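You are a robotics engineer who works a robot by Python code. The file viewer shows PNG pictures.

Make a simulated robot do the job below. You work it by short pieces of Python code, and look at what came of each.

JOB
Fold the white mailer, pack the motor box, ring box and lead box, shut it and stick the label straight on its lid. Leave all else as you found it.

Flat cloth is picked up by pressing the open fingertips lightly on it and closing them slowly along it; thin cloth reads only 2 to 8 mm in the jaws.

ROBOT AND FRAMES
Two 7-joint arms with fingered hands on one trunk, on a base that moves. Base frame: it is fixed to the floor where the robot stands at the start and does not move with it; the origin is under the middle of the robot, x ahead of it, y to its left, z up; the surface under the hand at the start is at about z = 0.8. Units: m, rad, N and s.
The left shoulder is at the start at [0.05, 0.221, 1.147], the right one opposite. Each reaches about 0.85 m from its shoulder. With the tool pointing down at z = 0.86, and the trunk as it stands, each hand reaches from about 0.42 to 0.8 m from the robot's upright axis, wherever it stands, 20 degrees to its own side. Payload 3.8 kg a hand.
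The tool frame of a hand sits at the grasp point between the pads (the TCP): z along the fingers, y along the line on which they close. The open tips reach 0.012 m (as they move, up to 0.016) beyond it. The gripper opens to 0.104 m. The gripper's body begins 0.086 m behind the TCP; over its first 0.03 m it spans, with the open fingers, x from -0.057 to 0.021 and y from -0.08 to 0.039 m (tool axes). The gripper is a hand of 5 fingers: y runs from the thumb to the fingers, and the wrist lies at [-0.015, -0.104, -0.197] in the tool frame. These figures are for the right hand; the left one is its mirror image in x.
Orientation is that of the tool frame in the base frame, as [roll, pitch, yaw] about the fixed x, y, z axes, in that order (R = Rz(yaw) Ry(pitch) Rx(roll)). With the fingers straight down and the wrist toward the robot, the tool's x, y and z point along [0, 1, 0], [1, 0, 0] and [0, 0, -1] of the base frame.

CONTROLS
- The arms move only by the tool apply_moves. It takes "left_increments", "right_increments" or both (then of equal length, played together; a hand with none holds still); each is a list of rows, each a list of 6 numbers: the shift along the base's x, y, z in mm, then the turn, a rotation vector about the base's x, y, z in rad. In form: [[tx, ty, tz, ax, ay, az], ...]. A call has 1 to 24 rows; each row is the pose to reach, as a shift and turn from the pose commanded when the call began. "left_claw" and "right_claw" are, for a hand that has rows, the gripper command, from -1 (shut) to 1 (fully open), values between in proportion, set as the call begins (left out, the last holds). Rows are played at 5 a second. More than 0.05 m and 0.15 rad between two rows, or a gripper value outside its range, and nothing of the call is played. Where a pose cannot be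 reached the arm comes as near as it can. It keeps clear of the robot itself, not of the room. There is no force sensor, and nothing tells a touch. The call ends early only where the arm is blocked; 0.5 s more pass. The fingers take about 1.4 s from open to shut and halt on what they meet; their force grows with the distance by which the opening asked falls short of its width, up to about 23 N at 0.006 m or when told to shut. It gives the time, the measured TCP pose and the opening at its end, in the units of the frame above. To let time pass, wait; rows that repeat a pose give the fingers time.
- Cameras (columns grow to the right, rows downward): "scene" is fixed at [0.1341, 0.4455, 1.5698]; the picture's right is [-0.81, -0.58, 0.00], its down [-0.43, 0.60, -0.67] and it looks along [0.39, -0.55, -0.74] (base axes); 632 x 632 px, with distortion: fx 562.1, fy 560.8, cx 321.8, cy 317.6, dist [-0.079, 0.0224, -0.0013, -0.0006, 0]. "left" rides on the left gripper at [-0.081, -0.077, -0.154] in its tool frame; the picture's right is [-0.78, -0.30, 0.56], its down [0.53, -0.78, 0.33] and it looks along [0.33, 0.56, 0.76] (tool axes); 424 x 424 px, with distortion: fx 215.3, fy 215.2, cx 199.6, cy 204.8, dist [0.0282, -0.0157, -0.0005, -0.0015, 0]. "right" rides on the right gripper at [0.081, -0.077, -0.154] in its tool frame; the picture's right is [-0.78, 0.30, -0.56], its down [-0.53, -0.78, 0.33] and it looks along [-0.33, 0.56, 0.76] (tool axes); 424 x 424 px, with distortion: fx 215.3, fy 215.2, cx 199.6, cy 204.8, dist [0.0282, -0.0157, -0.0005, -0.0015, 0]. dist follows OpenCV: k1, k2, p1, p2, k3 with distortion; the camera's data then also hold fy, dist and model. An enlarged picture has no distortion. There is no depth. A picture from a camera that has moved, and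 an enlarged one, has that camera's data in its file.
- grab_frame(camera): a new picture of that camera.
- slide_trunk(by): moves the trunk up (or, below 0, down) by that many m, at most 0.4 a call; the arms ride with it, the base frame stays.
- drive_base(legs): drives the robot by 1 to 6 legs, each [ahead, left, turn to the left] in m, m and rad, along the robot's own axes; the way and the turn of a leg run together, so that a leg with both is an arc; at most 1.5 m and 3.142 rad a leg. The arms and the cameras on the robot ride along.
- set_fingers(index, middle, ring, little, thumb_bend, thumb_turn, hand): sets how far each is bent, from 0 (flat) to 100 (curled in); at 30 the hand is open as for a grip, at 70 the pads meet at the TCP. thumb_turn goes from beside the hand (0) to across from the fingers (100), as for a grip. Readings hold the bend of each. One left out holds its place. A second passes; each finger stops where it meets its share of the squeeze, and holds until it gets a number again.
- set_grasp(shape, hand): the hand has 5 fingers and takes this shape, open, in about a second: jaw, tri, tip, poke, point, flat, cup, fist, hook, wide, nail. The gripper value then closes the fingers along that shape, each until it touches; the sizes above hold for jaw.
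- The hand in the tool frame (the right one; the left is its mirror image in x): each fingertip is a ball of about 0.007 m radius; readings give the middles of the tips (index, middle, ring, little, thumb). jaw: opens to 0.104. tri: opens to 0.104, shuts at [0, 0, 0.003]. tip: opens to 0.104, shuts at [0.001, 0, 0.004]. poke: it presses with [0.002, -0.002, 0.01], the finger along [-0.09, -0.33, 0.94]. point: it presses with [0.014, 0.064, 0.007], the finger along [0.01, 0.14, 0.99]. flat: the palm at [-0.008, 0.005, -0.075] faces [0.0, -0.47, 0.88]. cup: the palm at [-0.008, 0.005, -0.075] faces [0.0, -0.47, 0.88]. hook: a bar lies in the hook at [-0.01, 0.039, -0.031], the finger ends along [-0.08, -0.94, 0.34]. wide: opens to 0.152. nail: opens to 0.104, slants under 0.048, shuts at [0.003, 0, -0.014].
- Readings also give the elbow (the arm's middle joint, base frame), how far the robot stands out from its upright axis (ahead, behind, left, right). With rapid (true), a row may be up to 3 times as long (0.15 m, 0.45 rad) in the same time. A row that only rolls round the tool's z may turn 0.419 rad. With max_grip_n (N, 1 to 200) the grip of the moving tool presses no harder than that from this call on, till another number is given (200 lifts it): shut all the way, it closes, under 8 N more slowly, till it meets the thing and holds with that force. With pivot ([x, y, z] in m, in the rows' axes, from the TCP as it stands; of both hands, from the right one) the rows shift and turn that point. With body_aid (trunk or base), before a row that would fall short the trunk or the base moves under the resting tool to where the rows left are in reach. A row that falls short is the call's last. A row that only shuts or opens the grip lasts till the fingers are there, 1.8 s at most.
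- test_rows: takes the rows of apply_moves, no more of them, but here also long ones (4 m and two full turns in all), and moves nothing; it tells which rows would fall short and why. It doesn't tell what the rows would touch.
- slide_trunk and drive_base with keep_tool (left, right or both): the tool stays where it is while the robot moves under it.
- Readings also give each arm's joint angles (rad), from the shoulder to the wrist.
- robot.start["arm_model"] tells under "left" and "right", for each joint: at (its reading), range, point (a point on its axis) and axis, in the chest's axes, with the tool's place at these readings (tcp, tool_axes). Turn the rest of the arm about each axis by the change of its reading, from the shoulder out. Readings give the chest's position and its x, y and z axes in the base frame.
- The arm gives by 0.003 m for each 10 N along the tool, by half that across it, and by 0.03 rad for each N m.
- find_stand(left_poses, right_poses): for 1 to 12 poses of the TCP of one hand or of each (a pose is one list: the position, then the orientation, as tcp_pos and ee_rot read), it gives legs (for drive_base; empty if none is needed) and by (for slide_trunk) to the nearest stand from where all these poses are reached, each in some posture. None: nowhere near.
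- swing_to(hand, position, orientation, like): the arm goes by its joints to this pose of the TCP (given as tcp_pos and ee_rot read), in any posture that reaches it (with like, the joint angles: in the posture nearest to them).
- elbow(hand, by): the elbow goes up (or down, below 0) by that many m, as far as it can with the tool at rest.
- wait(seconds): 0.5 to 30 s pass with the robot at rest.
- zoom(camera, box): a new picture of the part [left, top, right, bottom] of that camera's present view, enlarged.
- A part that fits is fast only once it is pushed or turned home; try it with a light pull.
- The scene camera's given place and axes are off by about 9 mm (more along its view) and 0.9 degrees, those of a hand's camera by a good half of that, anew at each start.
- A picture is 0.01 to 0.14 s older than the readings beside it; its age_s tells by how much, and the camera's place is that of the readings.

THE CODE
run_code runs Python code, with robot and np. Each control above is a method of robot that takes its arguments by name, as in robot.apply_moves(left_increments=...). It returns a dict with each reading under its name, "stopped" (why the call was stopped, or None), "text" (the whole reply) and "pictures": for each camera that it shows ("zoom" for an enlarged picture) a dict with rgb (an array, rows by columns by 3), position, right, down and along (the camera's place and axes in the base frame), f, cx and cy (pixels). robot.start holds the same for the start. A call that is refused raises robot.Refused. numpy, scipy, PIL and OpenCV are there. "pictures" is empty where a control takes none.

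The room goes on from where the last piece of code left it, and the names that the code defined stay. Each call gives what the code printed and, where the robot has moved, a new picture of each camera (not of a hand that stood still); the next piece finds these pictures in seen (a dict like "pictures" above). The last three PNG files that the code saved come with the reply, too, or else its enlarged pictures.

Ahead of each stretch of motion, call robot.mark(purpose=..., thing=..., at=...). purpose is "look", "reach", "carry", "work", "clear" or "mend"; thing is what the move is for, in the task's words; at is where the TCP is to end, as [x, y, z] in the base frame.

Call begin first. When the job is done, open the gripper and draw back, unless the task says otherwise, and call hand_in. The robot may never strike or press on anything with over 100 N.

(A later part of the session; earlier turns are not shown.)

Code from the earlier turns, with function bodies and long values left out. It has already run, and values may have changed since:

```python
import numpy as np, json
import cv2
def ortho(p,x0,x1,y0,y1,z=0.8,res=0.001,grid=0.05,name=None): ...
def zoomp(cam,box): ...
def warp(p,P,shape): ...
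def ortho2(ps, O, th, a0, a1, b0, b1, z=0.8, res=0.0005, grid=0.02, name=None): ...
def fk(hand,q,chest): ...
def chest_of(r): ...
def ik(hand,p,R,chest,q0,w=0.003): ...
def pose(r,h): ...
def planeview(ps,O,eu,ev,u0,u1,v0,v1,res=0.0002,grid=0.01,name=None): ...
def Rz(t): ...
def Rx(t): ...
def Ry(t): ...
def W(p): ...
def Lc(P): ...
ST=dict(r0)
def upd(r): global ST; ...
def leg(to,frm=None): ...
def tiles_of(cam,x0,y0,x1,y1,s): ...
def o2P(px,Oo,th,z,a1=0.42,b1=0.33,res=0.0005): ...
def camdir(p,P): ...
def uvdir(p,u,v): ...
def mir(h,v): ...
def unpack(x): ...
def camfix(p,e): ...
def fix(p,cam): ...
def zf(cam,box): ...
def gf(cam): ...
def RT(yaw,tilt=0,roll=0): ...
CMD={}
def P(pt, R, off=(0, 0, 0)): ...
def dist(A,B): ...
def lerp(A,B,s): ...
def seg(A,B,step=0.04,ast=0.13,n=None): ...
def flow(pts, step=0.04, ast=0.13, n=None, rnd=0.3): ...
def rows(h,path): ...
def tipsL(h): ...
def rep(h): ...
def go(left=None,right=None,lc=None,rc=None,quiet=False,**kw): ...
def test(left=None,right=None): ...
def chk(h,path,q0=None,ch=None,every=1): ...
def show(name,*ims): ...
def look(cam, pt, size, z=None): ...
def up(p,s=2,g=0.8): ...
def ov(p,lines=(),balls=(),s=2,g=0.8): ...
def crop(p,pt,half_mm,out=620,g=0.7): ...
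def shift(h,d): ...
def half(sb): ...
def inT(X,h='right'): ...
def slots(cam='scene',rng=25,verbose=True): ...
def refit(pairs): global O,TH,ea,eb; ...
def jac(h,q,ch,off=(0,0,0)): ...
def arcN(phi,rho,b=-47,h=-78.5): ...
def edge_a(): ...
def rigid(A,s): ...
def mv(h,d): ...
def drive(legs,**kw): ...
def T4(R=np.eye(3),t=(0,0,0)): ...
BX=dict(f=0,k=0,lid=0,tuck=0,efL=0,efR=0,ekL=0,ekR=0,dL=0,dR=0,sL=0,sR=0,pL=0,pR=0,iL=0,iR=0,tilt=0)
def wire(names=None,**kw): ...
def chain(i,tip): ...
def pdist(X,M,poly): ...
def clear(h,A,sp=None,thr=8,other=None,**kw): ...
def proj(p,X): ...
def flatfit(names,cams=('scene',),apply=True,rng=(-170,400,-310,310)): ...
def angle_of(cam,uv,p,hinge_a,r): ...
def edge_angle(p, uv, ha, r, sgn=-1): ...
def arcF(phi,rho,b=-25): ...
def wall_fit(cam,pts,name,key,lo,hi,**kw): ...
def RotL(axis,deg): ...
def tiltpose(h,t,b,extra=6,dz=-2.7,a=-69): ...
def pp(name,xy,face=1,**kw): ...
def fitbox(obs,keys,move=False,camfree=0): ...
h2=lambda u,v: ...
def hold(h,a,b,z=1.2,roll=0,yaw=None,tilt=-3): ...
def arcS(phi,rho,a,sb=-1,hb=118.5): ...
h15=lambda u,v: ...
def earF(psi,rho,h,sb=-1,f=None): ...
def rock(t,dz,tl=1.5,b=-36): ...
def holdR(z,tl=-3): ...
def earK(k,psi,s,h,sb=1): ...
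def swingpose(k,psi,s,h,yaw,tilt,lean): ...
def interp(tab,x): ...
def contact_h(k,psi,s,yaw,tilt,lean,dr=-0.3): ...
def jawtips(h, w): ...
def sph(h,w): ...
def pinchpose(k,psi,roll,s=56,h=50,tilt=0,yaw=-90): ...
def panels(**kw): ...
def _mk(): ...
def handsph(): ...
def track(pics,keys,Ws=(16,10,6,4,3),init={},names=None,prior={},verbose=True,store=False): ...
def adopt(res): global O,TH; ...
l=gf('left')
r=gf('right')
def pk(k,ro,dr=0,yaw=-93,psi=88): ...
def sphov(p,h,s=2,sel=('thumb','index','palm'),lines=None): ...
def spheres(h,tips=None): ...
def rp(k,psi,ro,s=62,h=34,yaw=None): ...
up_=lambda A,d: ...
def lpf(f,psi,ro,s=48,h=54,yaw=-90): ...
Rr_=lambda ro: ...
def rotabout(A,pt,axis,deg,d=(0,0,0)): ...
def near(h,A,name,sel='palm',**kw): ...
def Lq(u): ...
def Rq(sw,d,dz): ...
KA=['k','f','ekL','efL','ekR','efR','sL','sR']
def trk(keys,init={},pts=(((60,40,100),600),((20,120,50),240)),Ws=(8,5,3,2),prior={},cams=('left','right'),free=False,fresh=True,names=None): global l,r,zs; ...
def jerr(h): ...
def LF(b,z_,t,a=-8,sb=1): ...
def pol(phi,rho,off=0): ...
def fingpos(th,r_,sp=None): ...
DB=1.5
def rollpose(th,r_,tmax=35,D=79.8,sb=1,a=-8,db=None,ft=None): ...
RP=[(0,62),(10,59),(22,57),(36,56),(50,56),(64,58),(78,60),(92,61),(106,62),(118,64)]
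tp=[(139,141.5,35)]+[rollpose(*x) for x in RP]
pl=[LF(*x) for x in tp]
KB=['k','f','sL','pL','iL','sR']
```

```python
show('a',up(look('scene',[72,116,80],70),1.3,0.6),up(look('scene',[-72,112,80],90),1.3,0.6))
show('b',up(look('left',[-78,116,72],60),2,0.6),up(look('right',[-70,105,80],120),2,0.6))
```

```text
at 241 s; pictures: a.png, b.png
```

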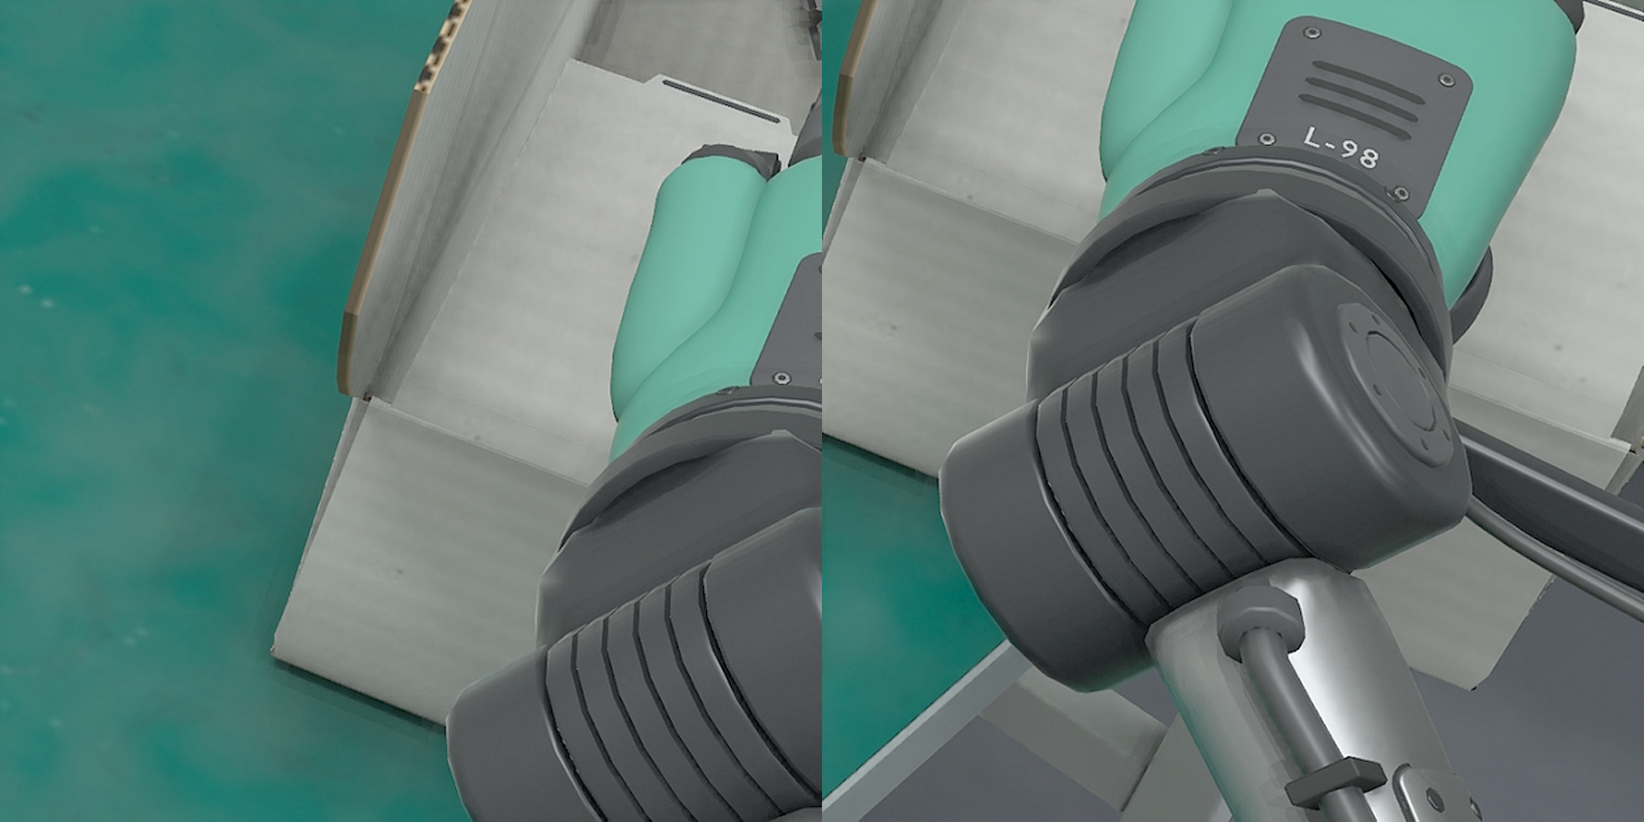

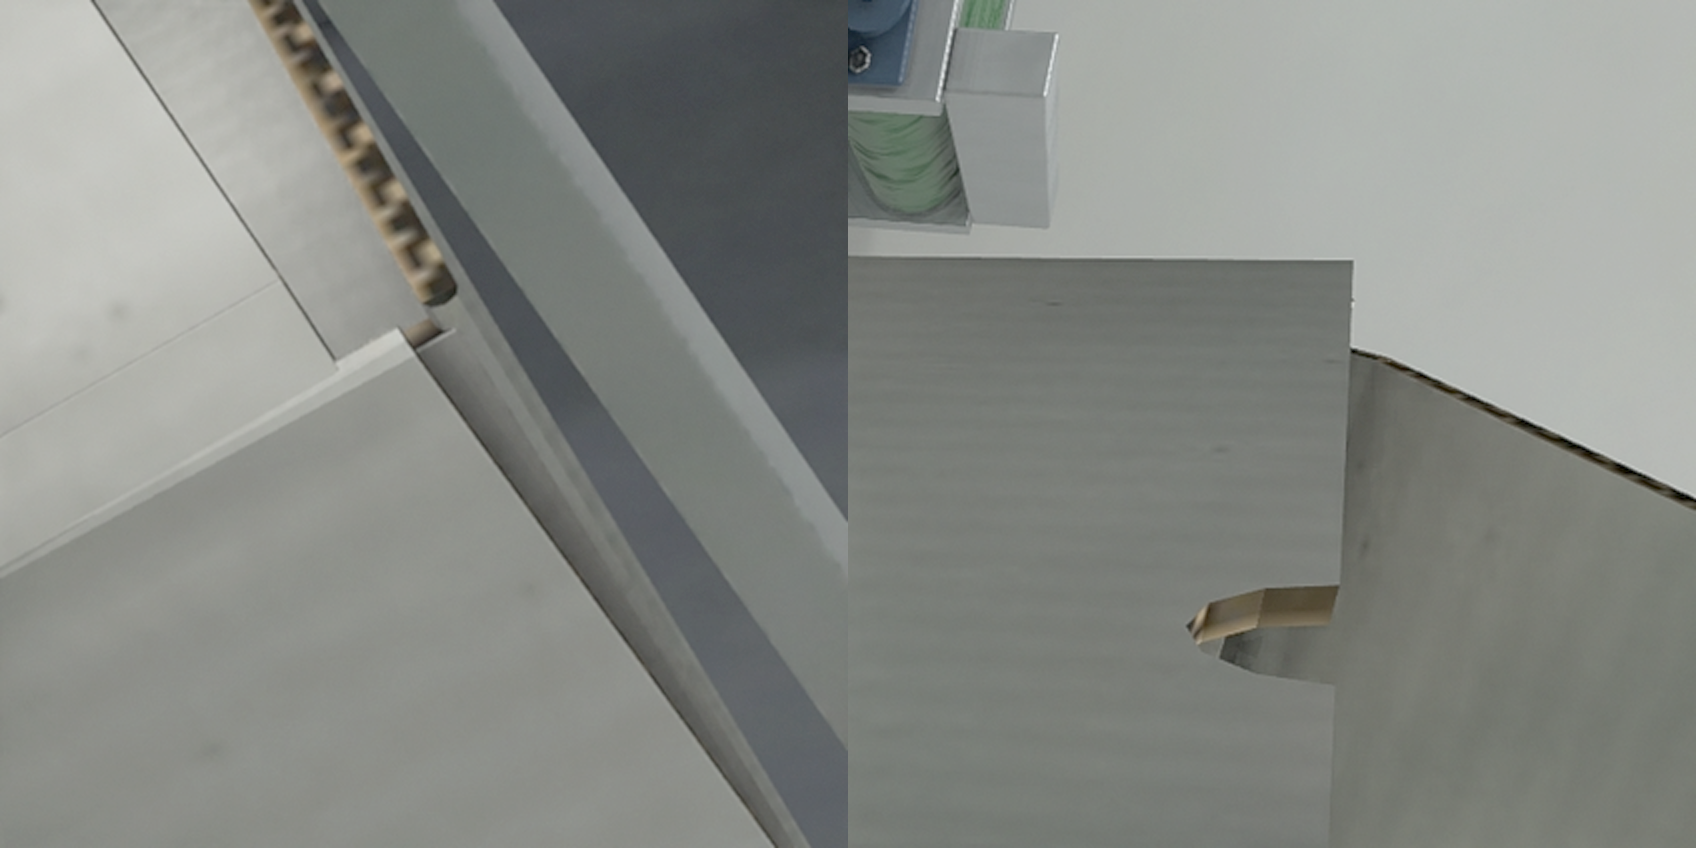

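```python
DB=1.0
RP=[(64,58),(76,60),(85,60.5),(95,61),(107,62),(118,64)]
tp=[rollpose(*x) for x in RP];pl=[LF(*x) for x in tp]
print([round(dist(a,b)[1],2) for a,b in zip([CMD['left']]+pl,pl)])
go(left=pl);rep('right')
res=trk(KB,dict(rx=0,dz=1,db=1,pL=50,iL=65,sL=90,f=86),Ws=(12,8,5,3,2),free=True,prior=dict(dz=0.3,rx=0.3,ry=1,f=1,sL=.3))
```

```text
[0.0, 0.11, 0.11, 0.09, 0.04, 0.04]
TEXT ["left joints allow a turn about the tool's z of: [2.967, -2.269]"]
left tcp [-10.6  95.5  54.1] err [0.5 1.2 1.4] rot [-6. -7.  5.] w 0.0644 bend [46.0, 45.0, 46.0, 45.0, 45.0, 99.0] q [0.4, 0.826, -0.468, 2.065, 1.417, -1.005, -0.667]
right tcp [  13.4 -114.9   36.6] err [-0.6 -0.3  3.7] rot [ 1. 13. -7.] w 0.0004 bend [72.0, 72.0, 71.0, 72.0, 64.0, 100.0] q [0.394, 0.768, -0.464, 1.883, 1.511, -0.871, -1.97]
{'da': 0.4, 'db': 3.1, 'dz': 2.8, 'rx': 0.2, 'ry': 0.1, 'rz': -0.5, 'k': 86.8, 'f': 85.9, 'sL': 92.3, 'pL': 106.5, 'iL': 101.2, 'sR': 31.9} off [-2.2  1.1  0.8 -0.5 -0.6 -2.1] n 307 med 0.33 inl 1.00
at 243 s; pictures: scene, left, a.png, b.png
```

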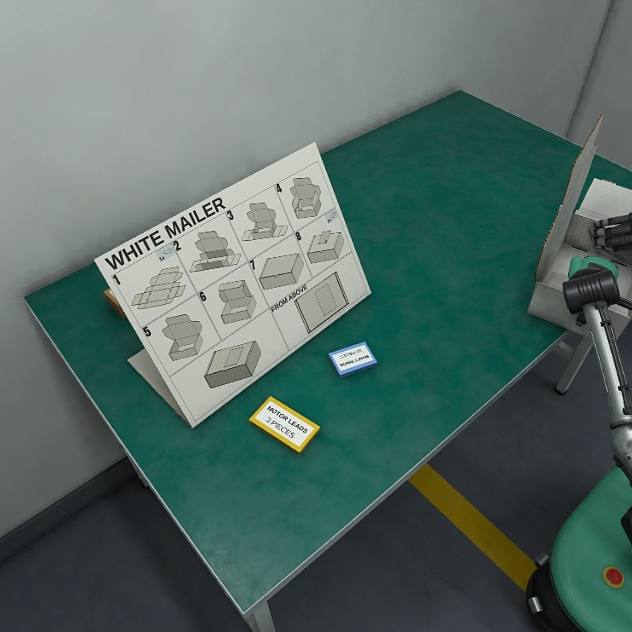

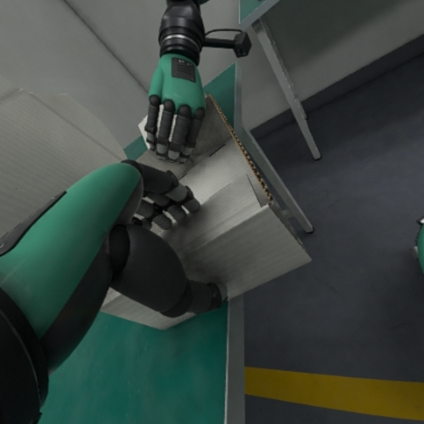

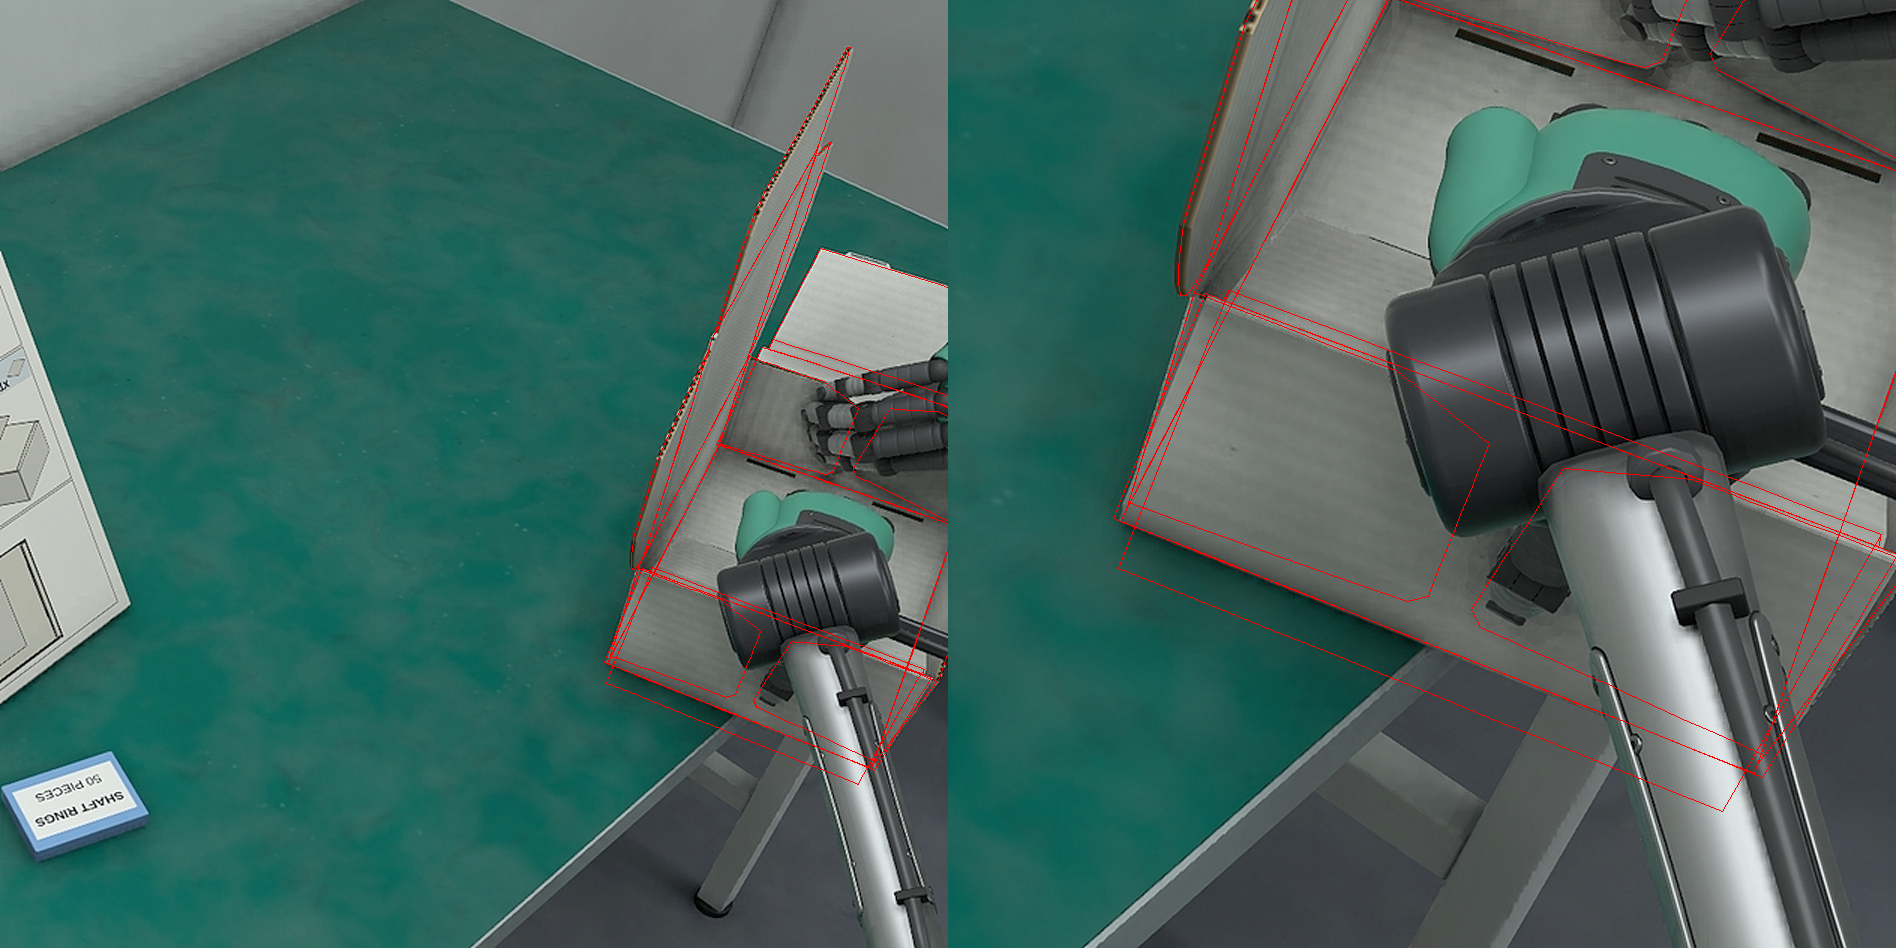

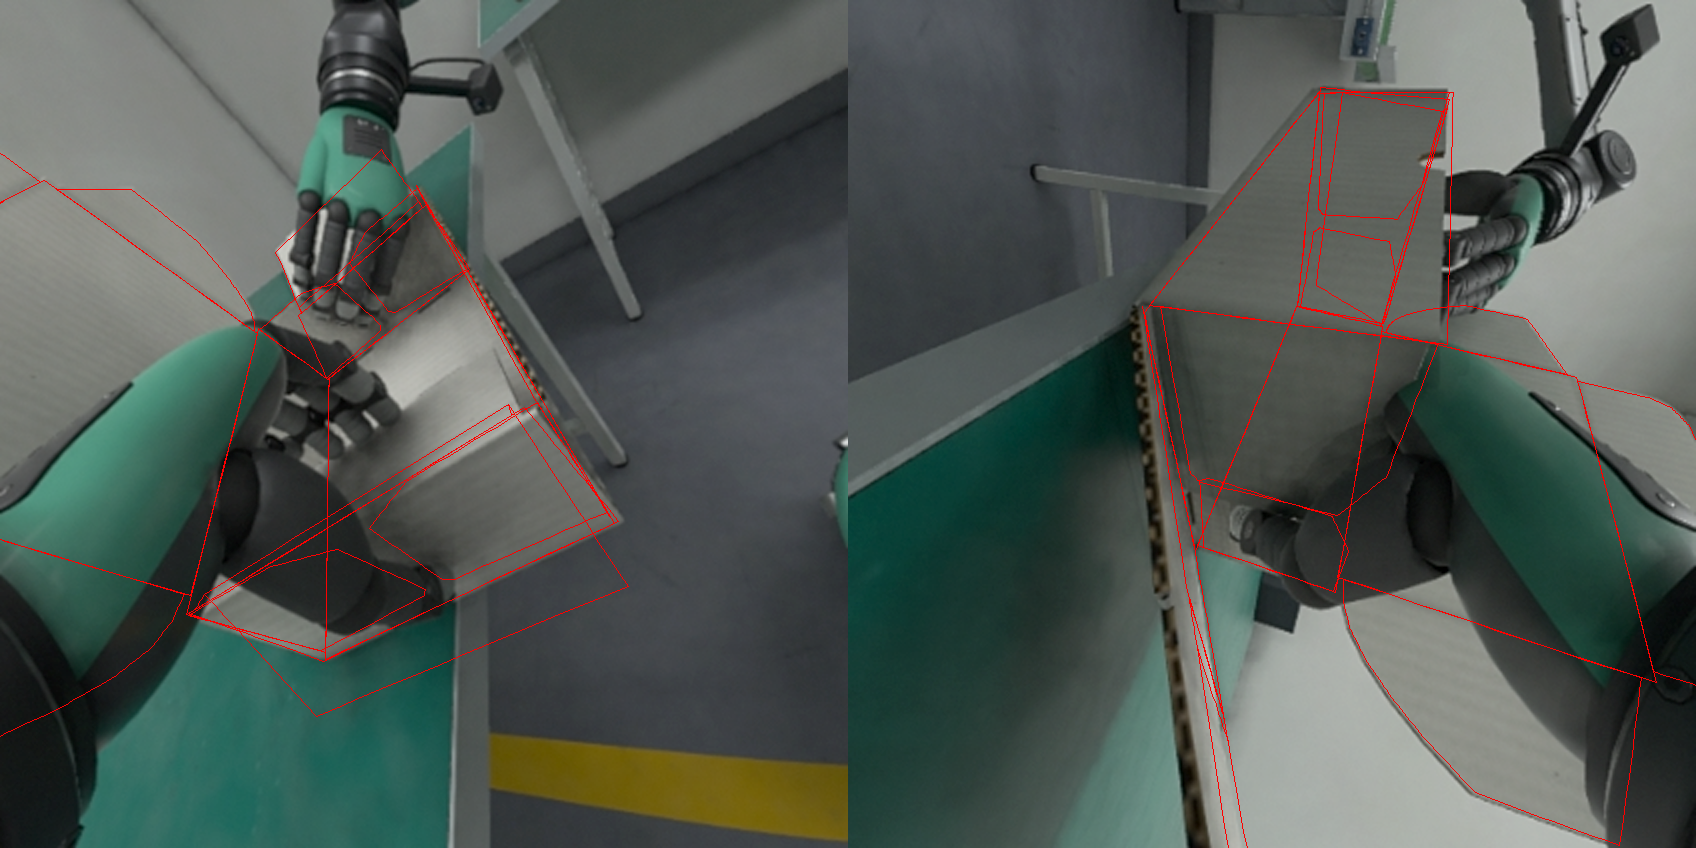

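```python
def TP(b,z_,t,a=-10,sb=1): return P([a,sb*b,z_],RT(-90*sb,t),[0,0,3.6])
print(Lc(CMD['left'][0]+CMD['left'][1]@np.array([0,0,3.6])/1000))
go(left=[TP(99,45,13,-11),TP(103.5,41,10,-11),TP(106,39,8,-11)],lc=38/52-1)
print(tipsL('left').round(1))
go(left=[TP(111,37,6,-11),TP(116,35,4,-11),TP(119.5,34,2,-11),TP(119.5,34,2,-11)],lc=-1)
print(tipsL('left').round(1));rep('right')
res=trk(['k','f','sL','sR'],dict(rx=0,dz=1,db=2,pL=90,iL=90,sL=90,f=86),Ws=(8,5,3,2),free=True,prior=dict(dz=0.3,rx=0.3,ry=1,f=1,sL=.3))
res.update(pL=90,iL=90);show('b',ov(l,wire(**res)),ov(r,wire(**res)))
```

```text
[-11.1    93.227  49.279]
TEXT ["left joints allow a turn about the tool's z of: [2.967, -2.269]"]
left tcp [-10.  105.9  42.7] err [ 1.  -0.6  0.1] rot [-5. -3.  4.] w 0.0504 bend [48.0, 48.0, 50.0, 53.0, 54.0, 100.0] q [0.494, 0.827, -0.545, 2.063, 1.307, -1.127, -0.552]
[[-15.8  71.1  43.5]
 [  1.2  69.3  43.9]
 [ 18.4  72.6  47. ]
 [ 31.8  76.6  59.7]
 [-10.  132.4  36.5]]
TEXT ["left joints allow a turn about the tool's z of: [2.967, -2.269]"]
left tcp [-12.1 119.5  38.4] err [-1.1 -0.2  0.8] rot [-8. -5.  5.] w 0.0358 bend [56.0, 56.0, 53.0, 59.0, 60.0, 100.0] q [0.538, 0.838, -0.581, 2.073, 1.258, -1.21, -0.494]
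[[-18.3  94.1  35.4]
 [ -0.5  94.2  37.3]
 [ 15.5  89.7  39.5]
 [ 29.7  96.1  51.4]
 [-12.4 135.2  36.8]]
right tcp [  13.5 -115.2   36.5] err [-0.5 -0.6  3.6] rot [ 3. 11. -7.] w 0.0004 bend [72.0, 72.0, 71.0, 72.0, 64.0, 100.0] q [0.394, 0.768, -0.464, 1.881, 1.515, -0.873, -1.974]
{'da': -0.7, 'db': 3.3, 'dz': 3.5, 'rx': 0.8, 'ry': 0.2, 'rz': 0.2, 'k': 86.9, 'f': 86.4, 'sL': 92.7, 'sR': 32.0} off [-1.5  0.3  2.1  0.   0.5 -1.9] n 218 med 0.29 inl 1.00
at 246 s; pictures: scene, left, a.png, b.png
```

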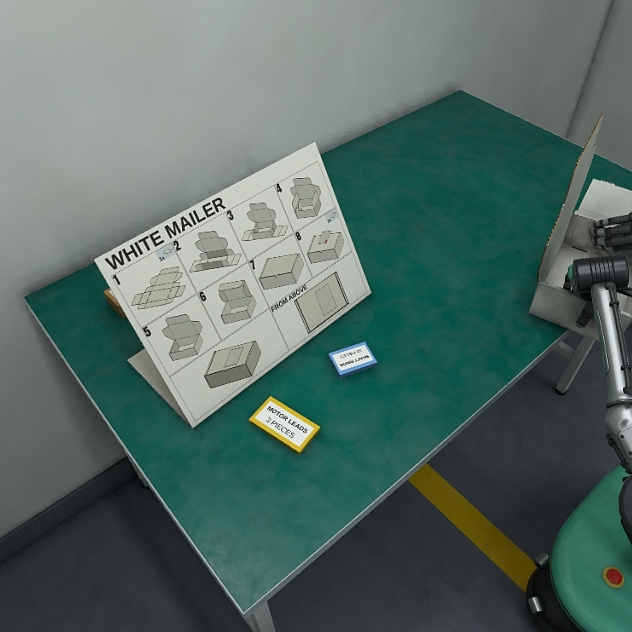

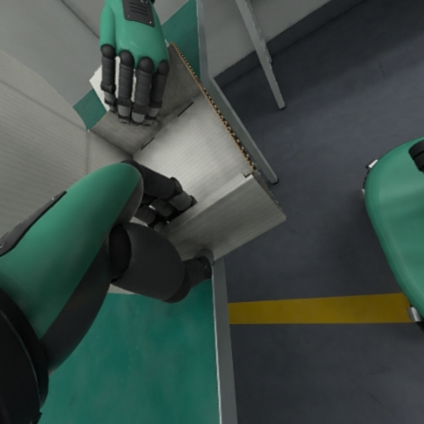

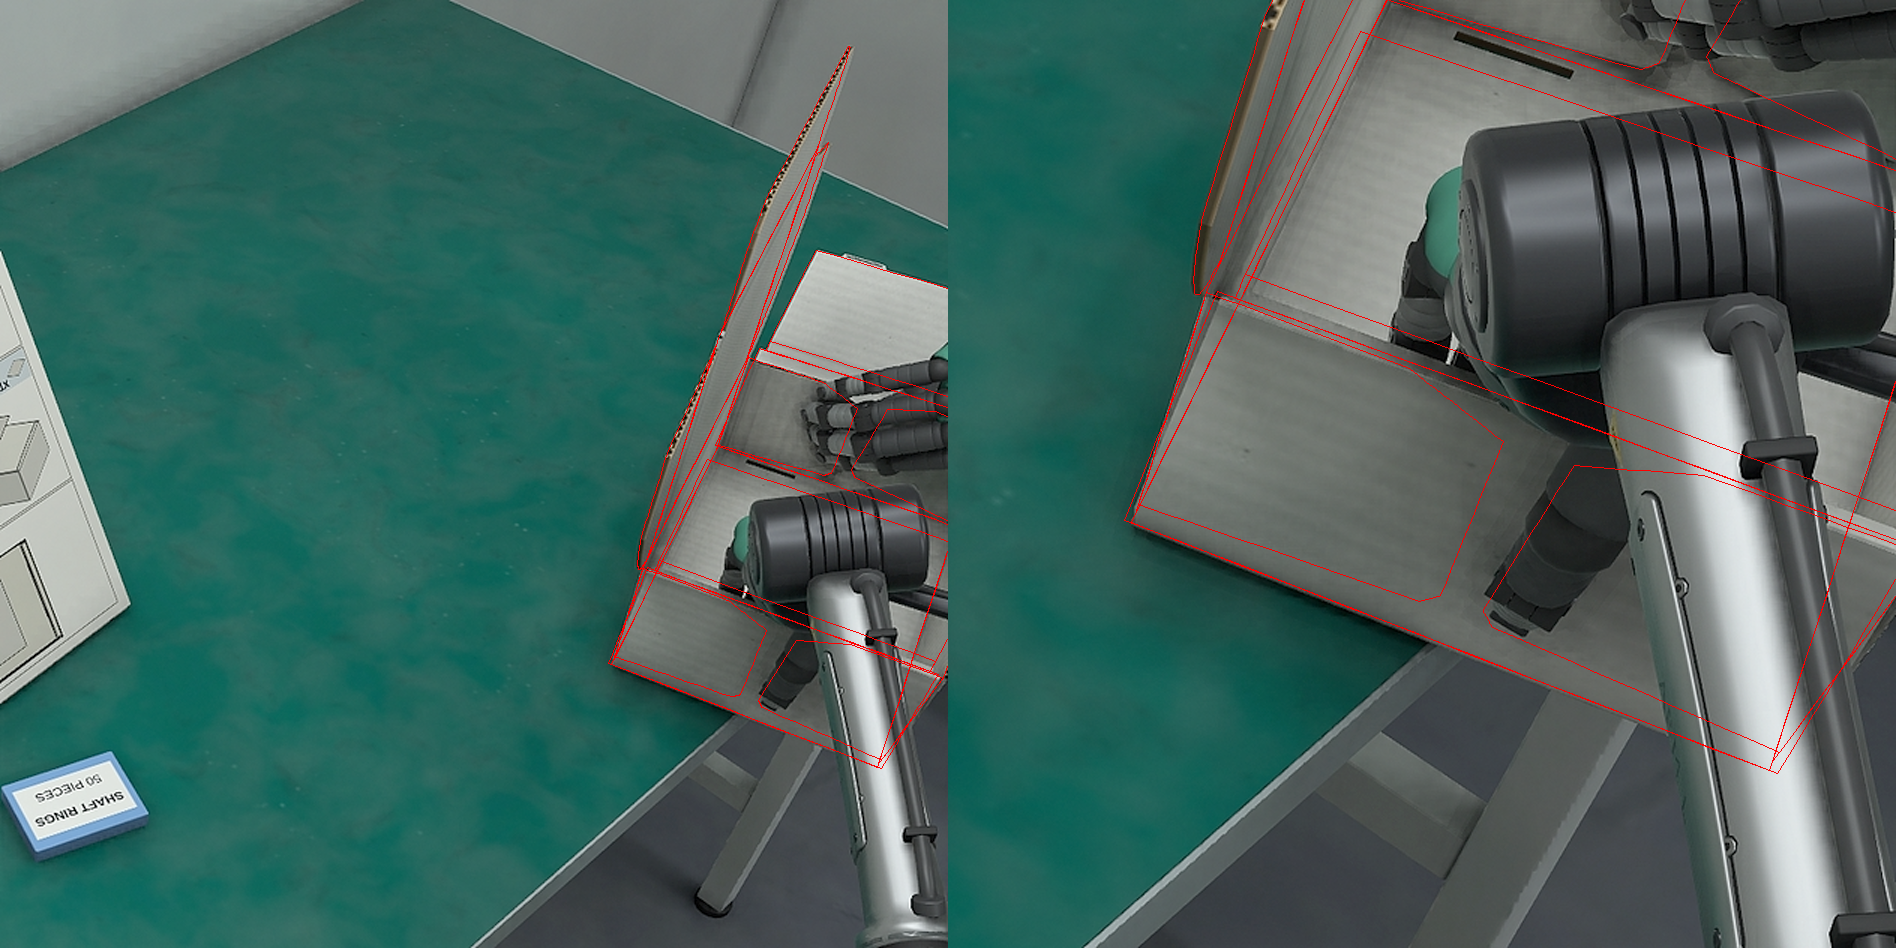

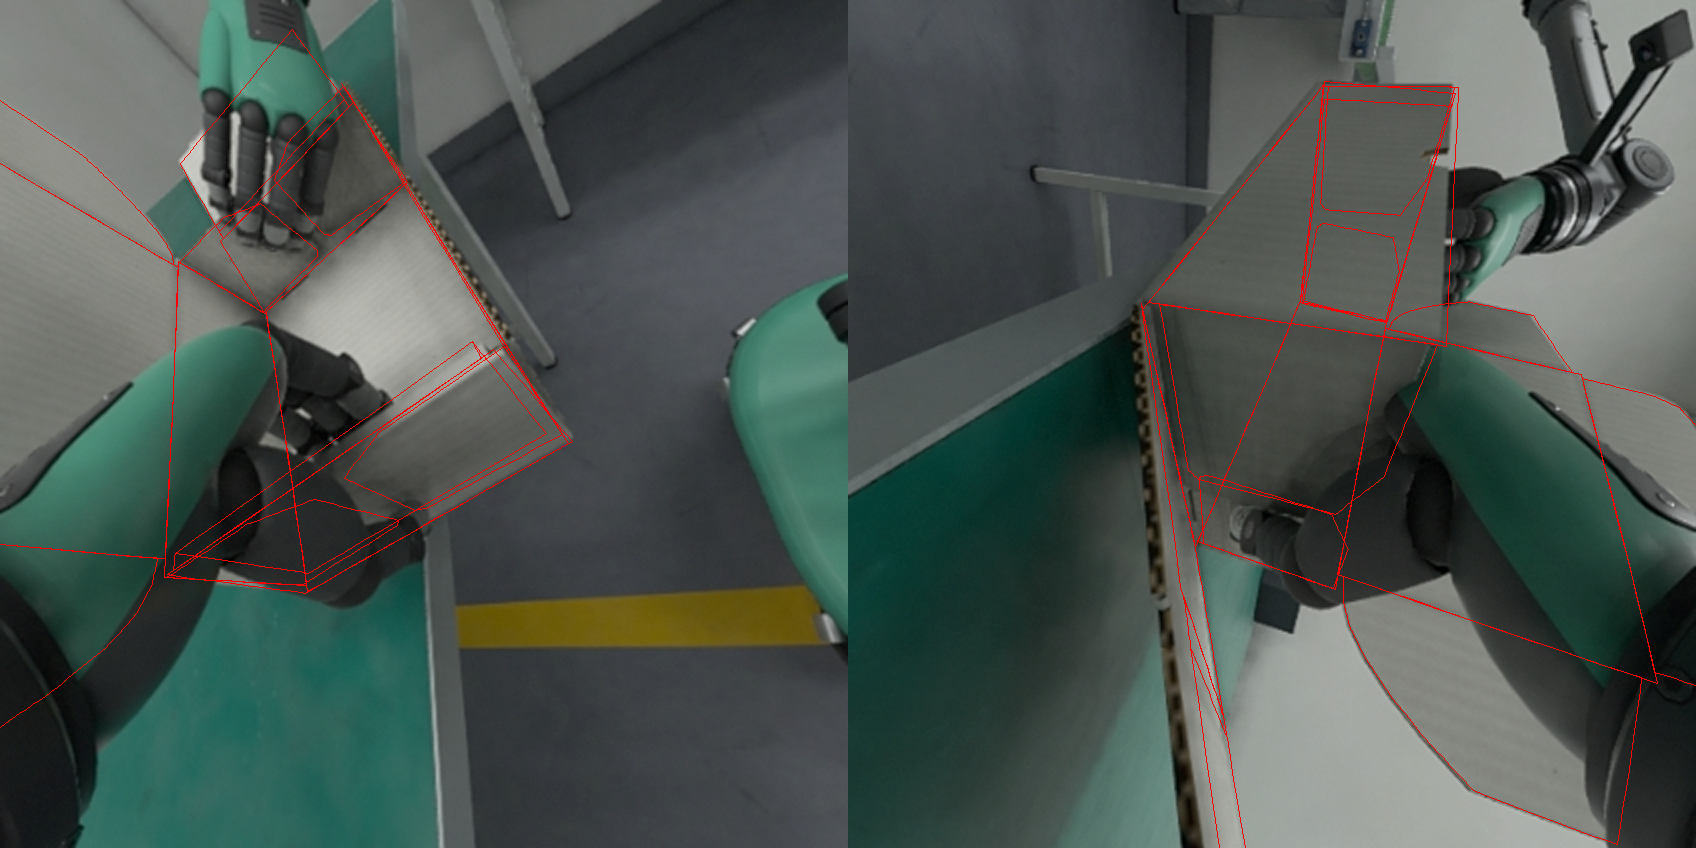

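```python
def now():
    r_=robot.grab_frame(camera='scene');upd(r_);return r_
r_=now();print([k for k in r_ if k not in('pictures','text')]);rep('left');print(tipsL('left').round(1))
show('a',up(look('scene',[60,112,80],70),1.3,0.6),up(look('left',[-65,110,65],70),822/424,0.6)[:821])
```

```text
['stopped', 'taken']
left tcp [-12.1 119.5  38.4] err [-1.1 -0.2  0.8] rot [-8. -5.  5.] w 0.0358 bend [56.0, 56.0, 53.0, 59.0, 60.0, 100.0] q [0.538, 0.838, -0.581, 2.073, 1.258, -1.21, -0.494]
[[-18.3  94.1  35.4]
 [ -0.5  94.2  37.3]
 [ 15.5  89.7  39.5]
 [ 29.7  96.1  51.4]
 [-12.4 135.2  36.8]]
Traceback (most recent call last):
  File "code118", line 4, in <module>
    show('a',up(look('scene',[60,112,80],70),1.3,0.6),up(look('left',[-65,110,65],70),822/424,0.6)[:821])
    ~~~~^^^^^^^^^^^^^^^^^^^^^^^^^^^^^^^^^^^^^^^^^^^^^^^^^^^^^^^^^^^^^^^^^^^^^^^^^^^^^^^^^^^^^^^^^^^^^^^^^
  File "code15", line 79, in show
    Image.fromarray(np.hstack(ims)).save(name+'.png')
                    ~~~~~~~~~^^^^^
ValueError: all the input array dimensions except for the concatenation axis must match exactly, but along dimension 0, the array at index 0 has size 822 and the array at index 1 has size 821
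at 246 s; pictures: 726_zoom.png, 728_zoom.png
```

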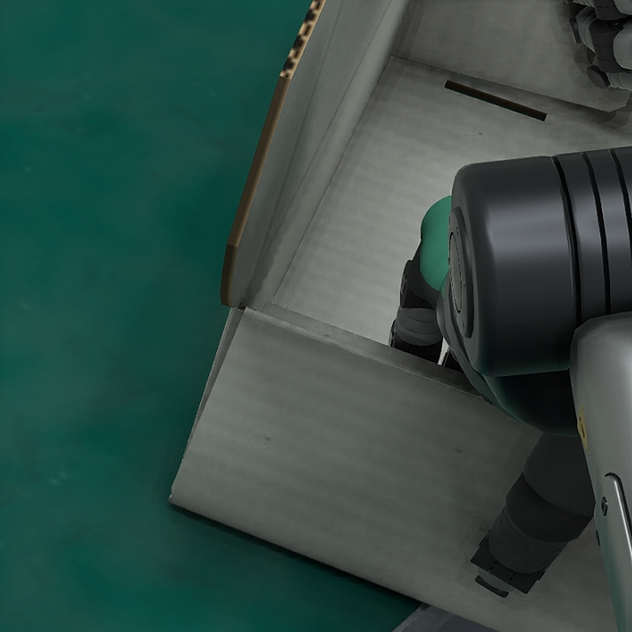

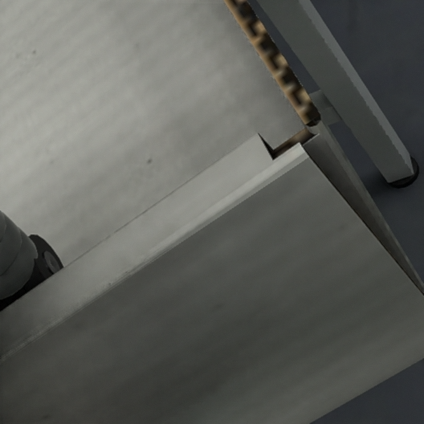

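```python
go(left=[CMD['left']],lc=-1,max_grip_n=200)
print(tipsL('left').round(1))
show('a',up(look('scene',[30,112,70],170),1.5,0.6));show('b',up(look('left',[-65,110,65],70),2,0.6),up(gf('right'),2,0.6))
```

```text
TEXT ["left joints allow a turn about the tool's z of: [2.967, -2.269]"]
left tcp [-12.2 119.1  38.7] err [-1.2 -0.6  1.1] rot [-9. -7.  4.] w 0.027 bend [58.0, 58.0, 57.0, 62.0, 63.0, 100.0] q [0.538, 0.838, -0.581, 2.073, 1.258, -1.208, -0.496]
[[-18.3  95.4  35.8]
 [ -1.1  95.2  36.1]
 [ 16.   94.9  39.5]
 [ 30.2 101.2  51.8]
 [-13.4 129.9  37.3]]
at 246 s; pictures: scene, left, a.png, b.png
```

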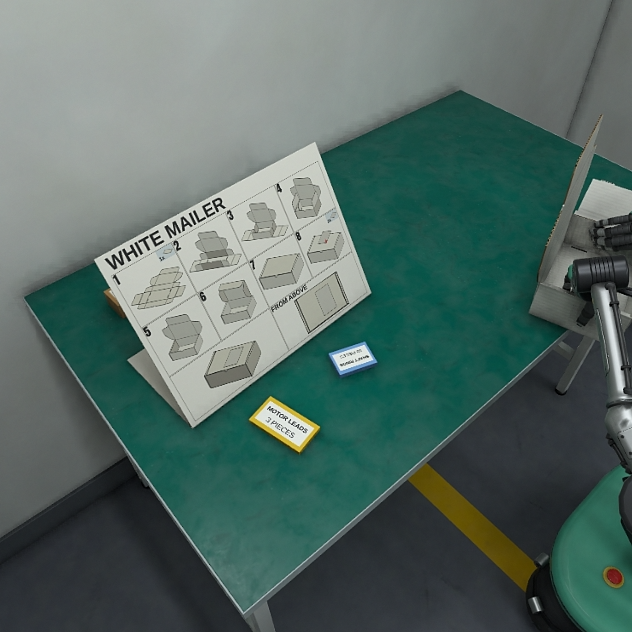

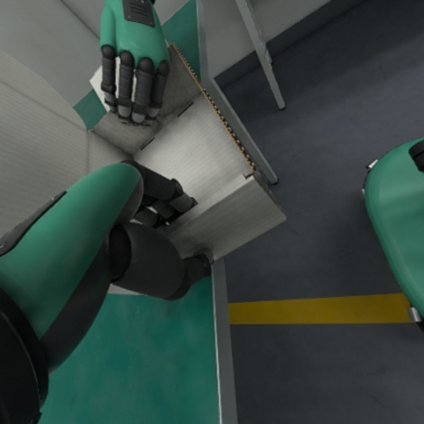

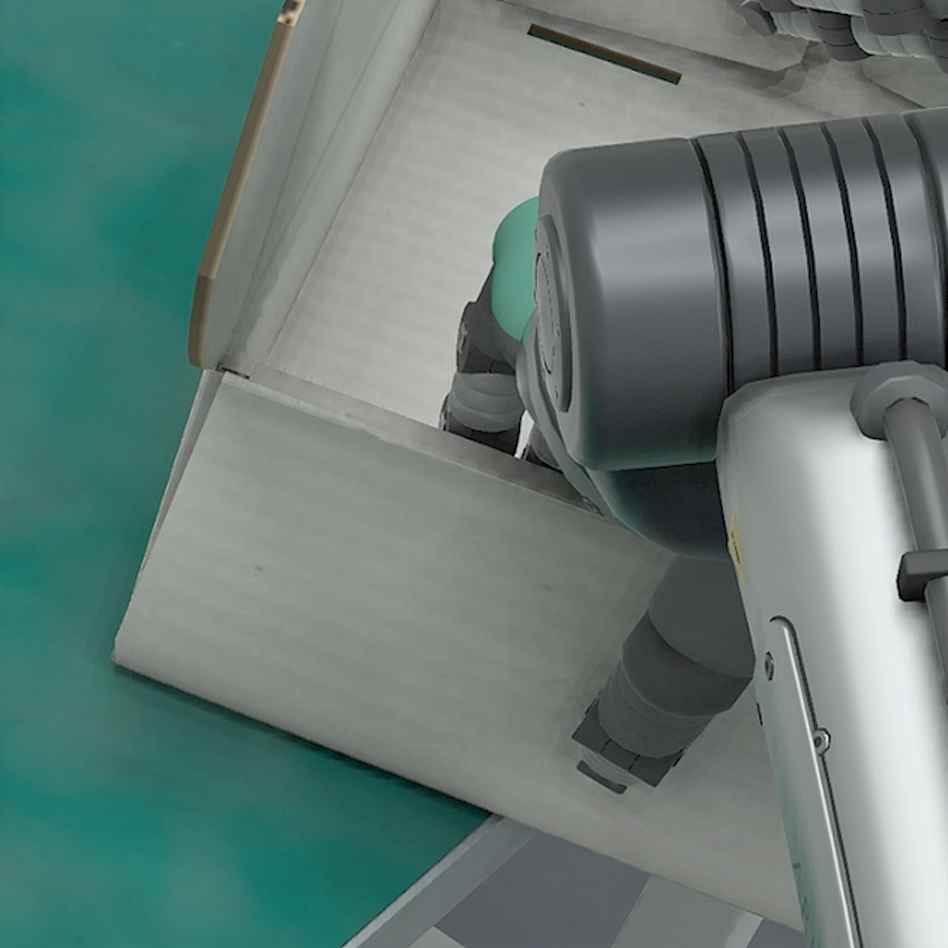

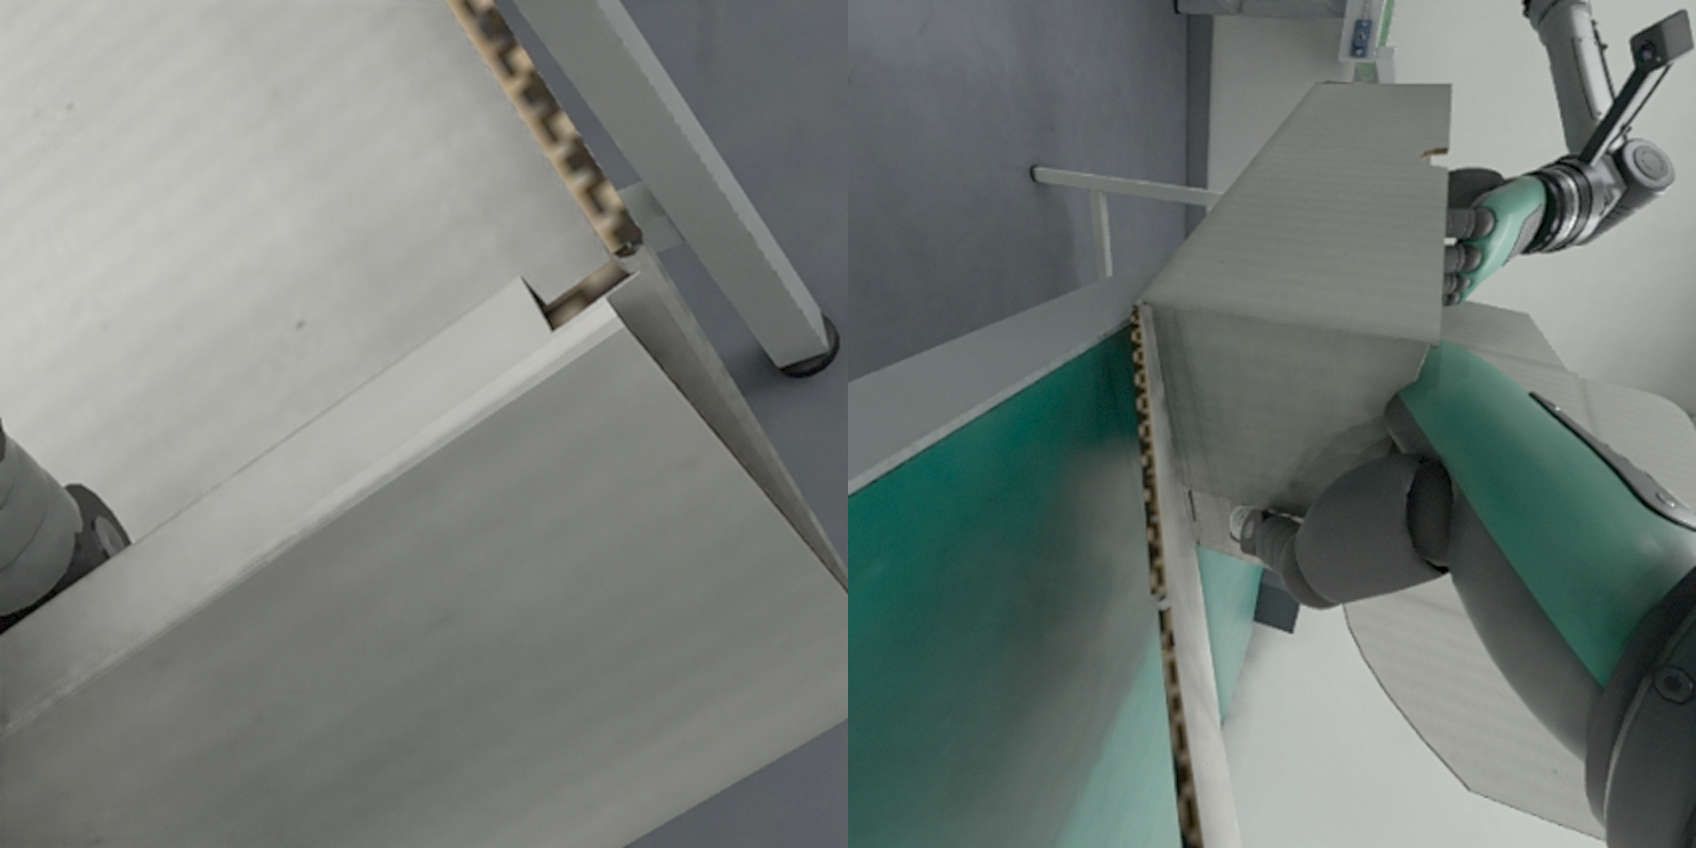

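```python
import inspect
l=gf('left');r=gf('right');s=gf('scene')
show('a',up(l,2,0.8),up(r,2,0.8))
z1=look('right',[30,112,20],160);z2=look('scene',[20,110,50],260)
show('b',up(z1,1.5,0.8) if z1['rgb'].shape[0]==z2['rgb'].shape[0] else cv2.resize(up(z1,1.5,0.8),(900,900)),up(z2,1.5,0.8) if z1['rgb'].shape[0]==z2['rgb'].shape[0] else cv2.resize(up(z2,1.5,0.8),(900,900)))
show('c',up(s,1.5,0.9))
rep('left');rep('right');print(tipsL('left').round(1))
```

```text
left tcp [-12.2 119.1  38.7] err [-1.2 -0.6  1.1] rot [-9. -7.  4.] w 0.027 bend [58.0, 58.0, 57.0, 62.0, 63.0, 100.0] q [0.538, 0.838, -0.581, 2.073, 1.258, -1.208, -0.496]
right tcp [  13.5 -115.    36.5] err [-0.5 -0.4  3.6] rot [ 1. 12. -7.] w 0.0004 bend [72.0, 72.0, 71.0, 72.0, 64.0, 100.0] q [0.396, 0.768, -0.466, 1.881, 1.515, -0.873, -1.972]
[[-18.3  95.4  35.8]
 [ -1.1  95.2  36.1]
 [ 16.   94.9  39.5]
 [ 30.2 101.2  51.8]
 [-13.4 129.9  37.3]]
at 246 s; pictures: a.png, b.png, c.png
```

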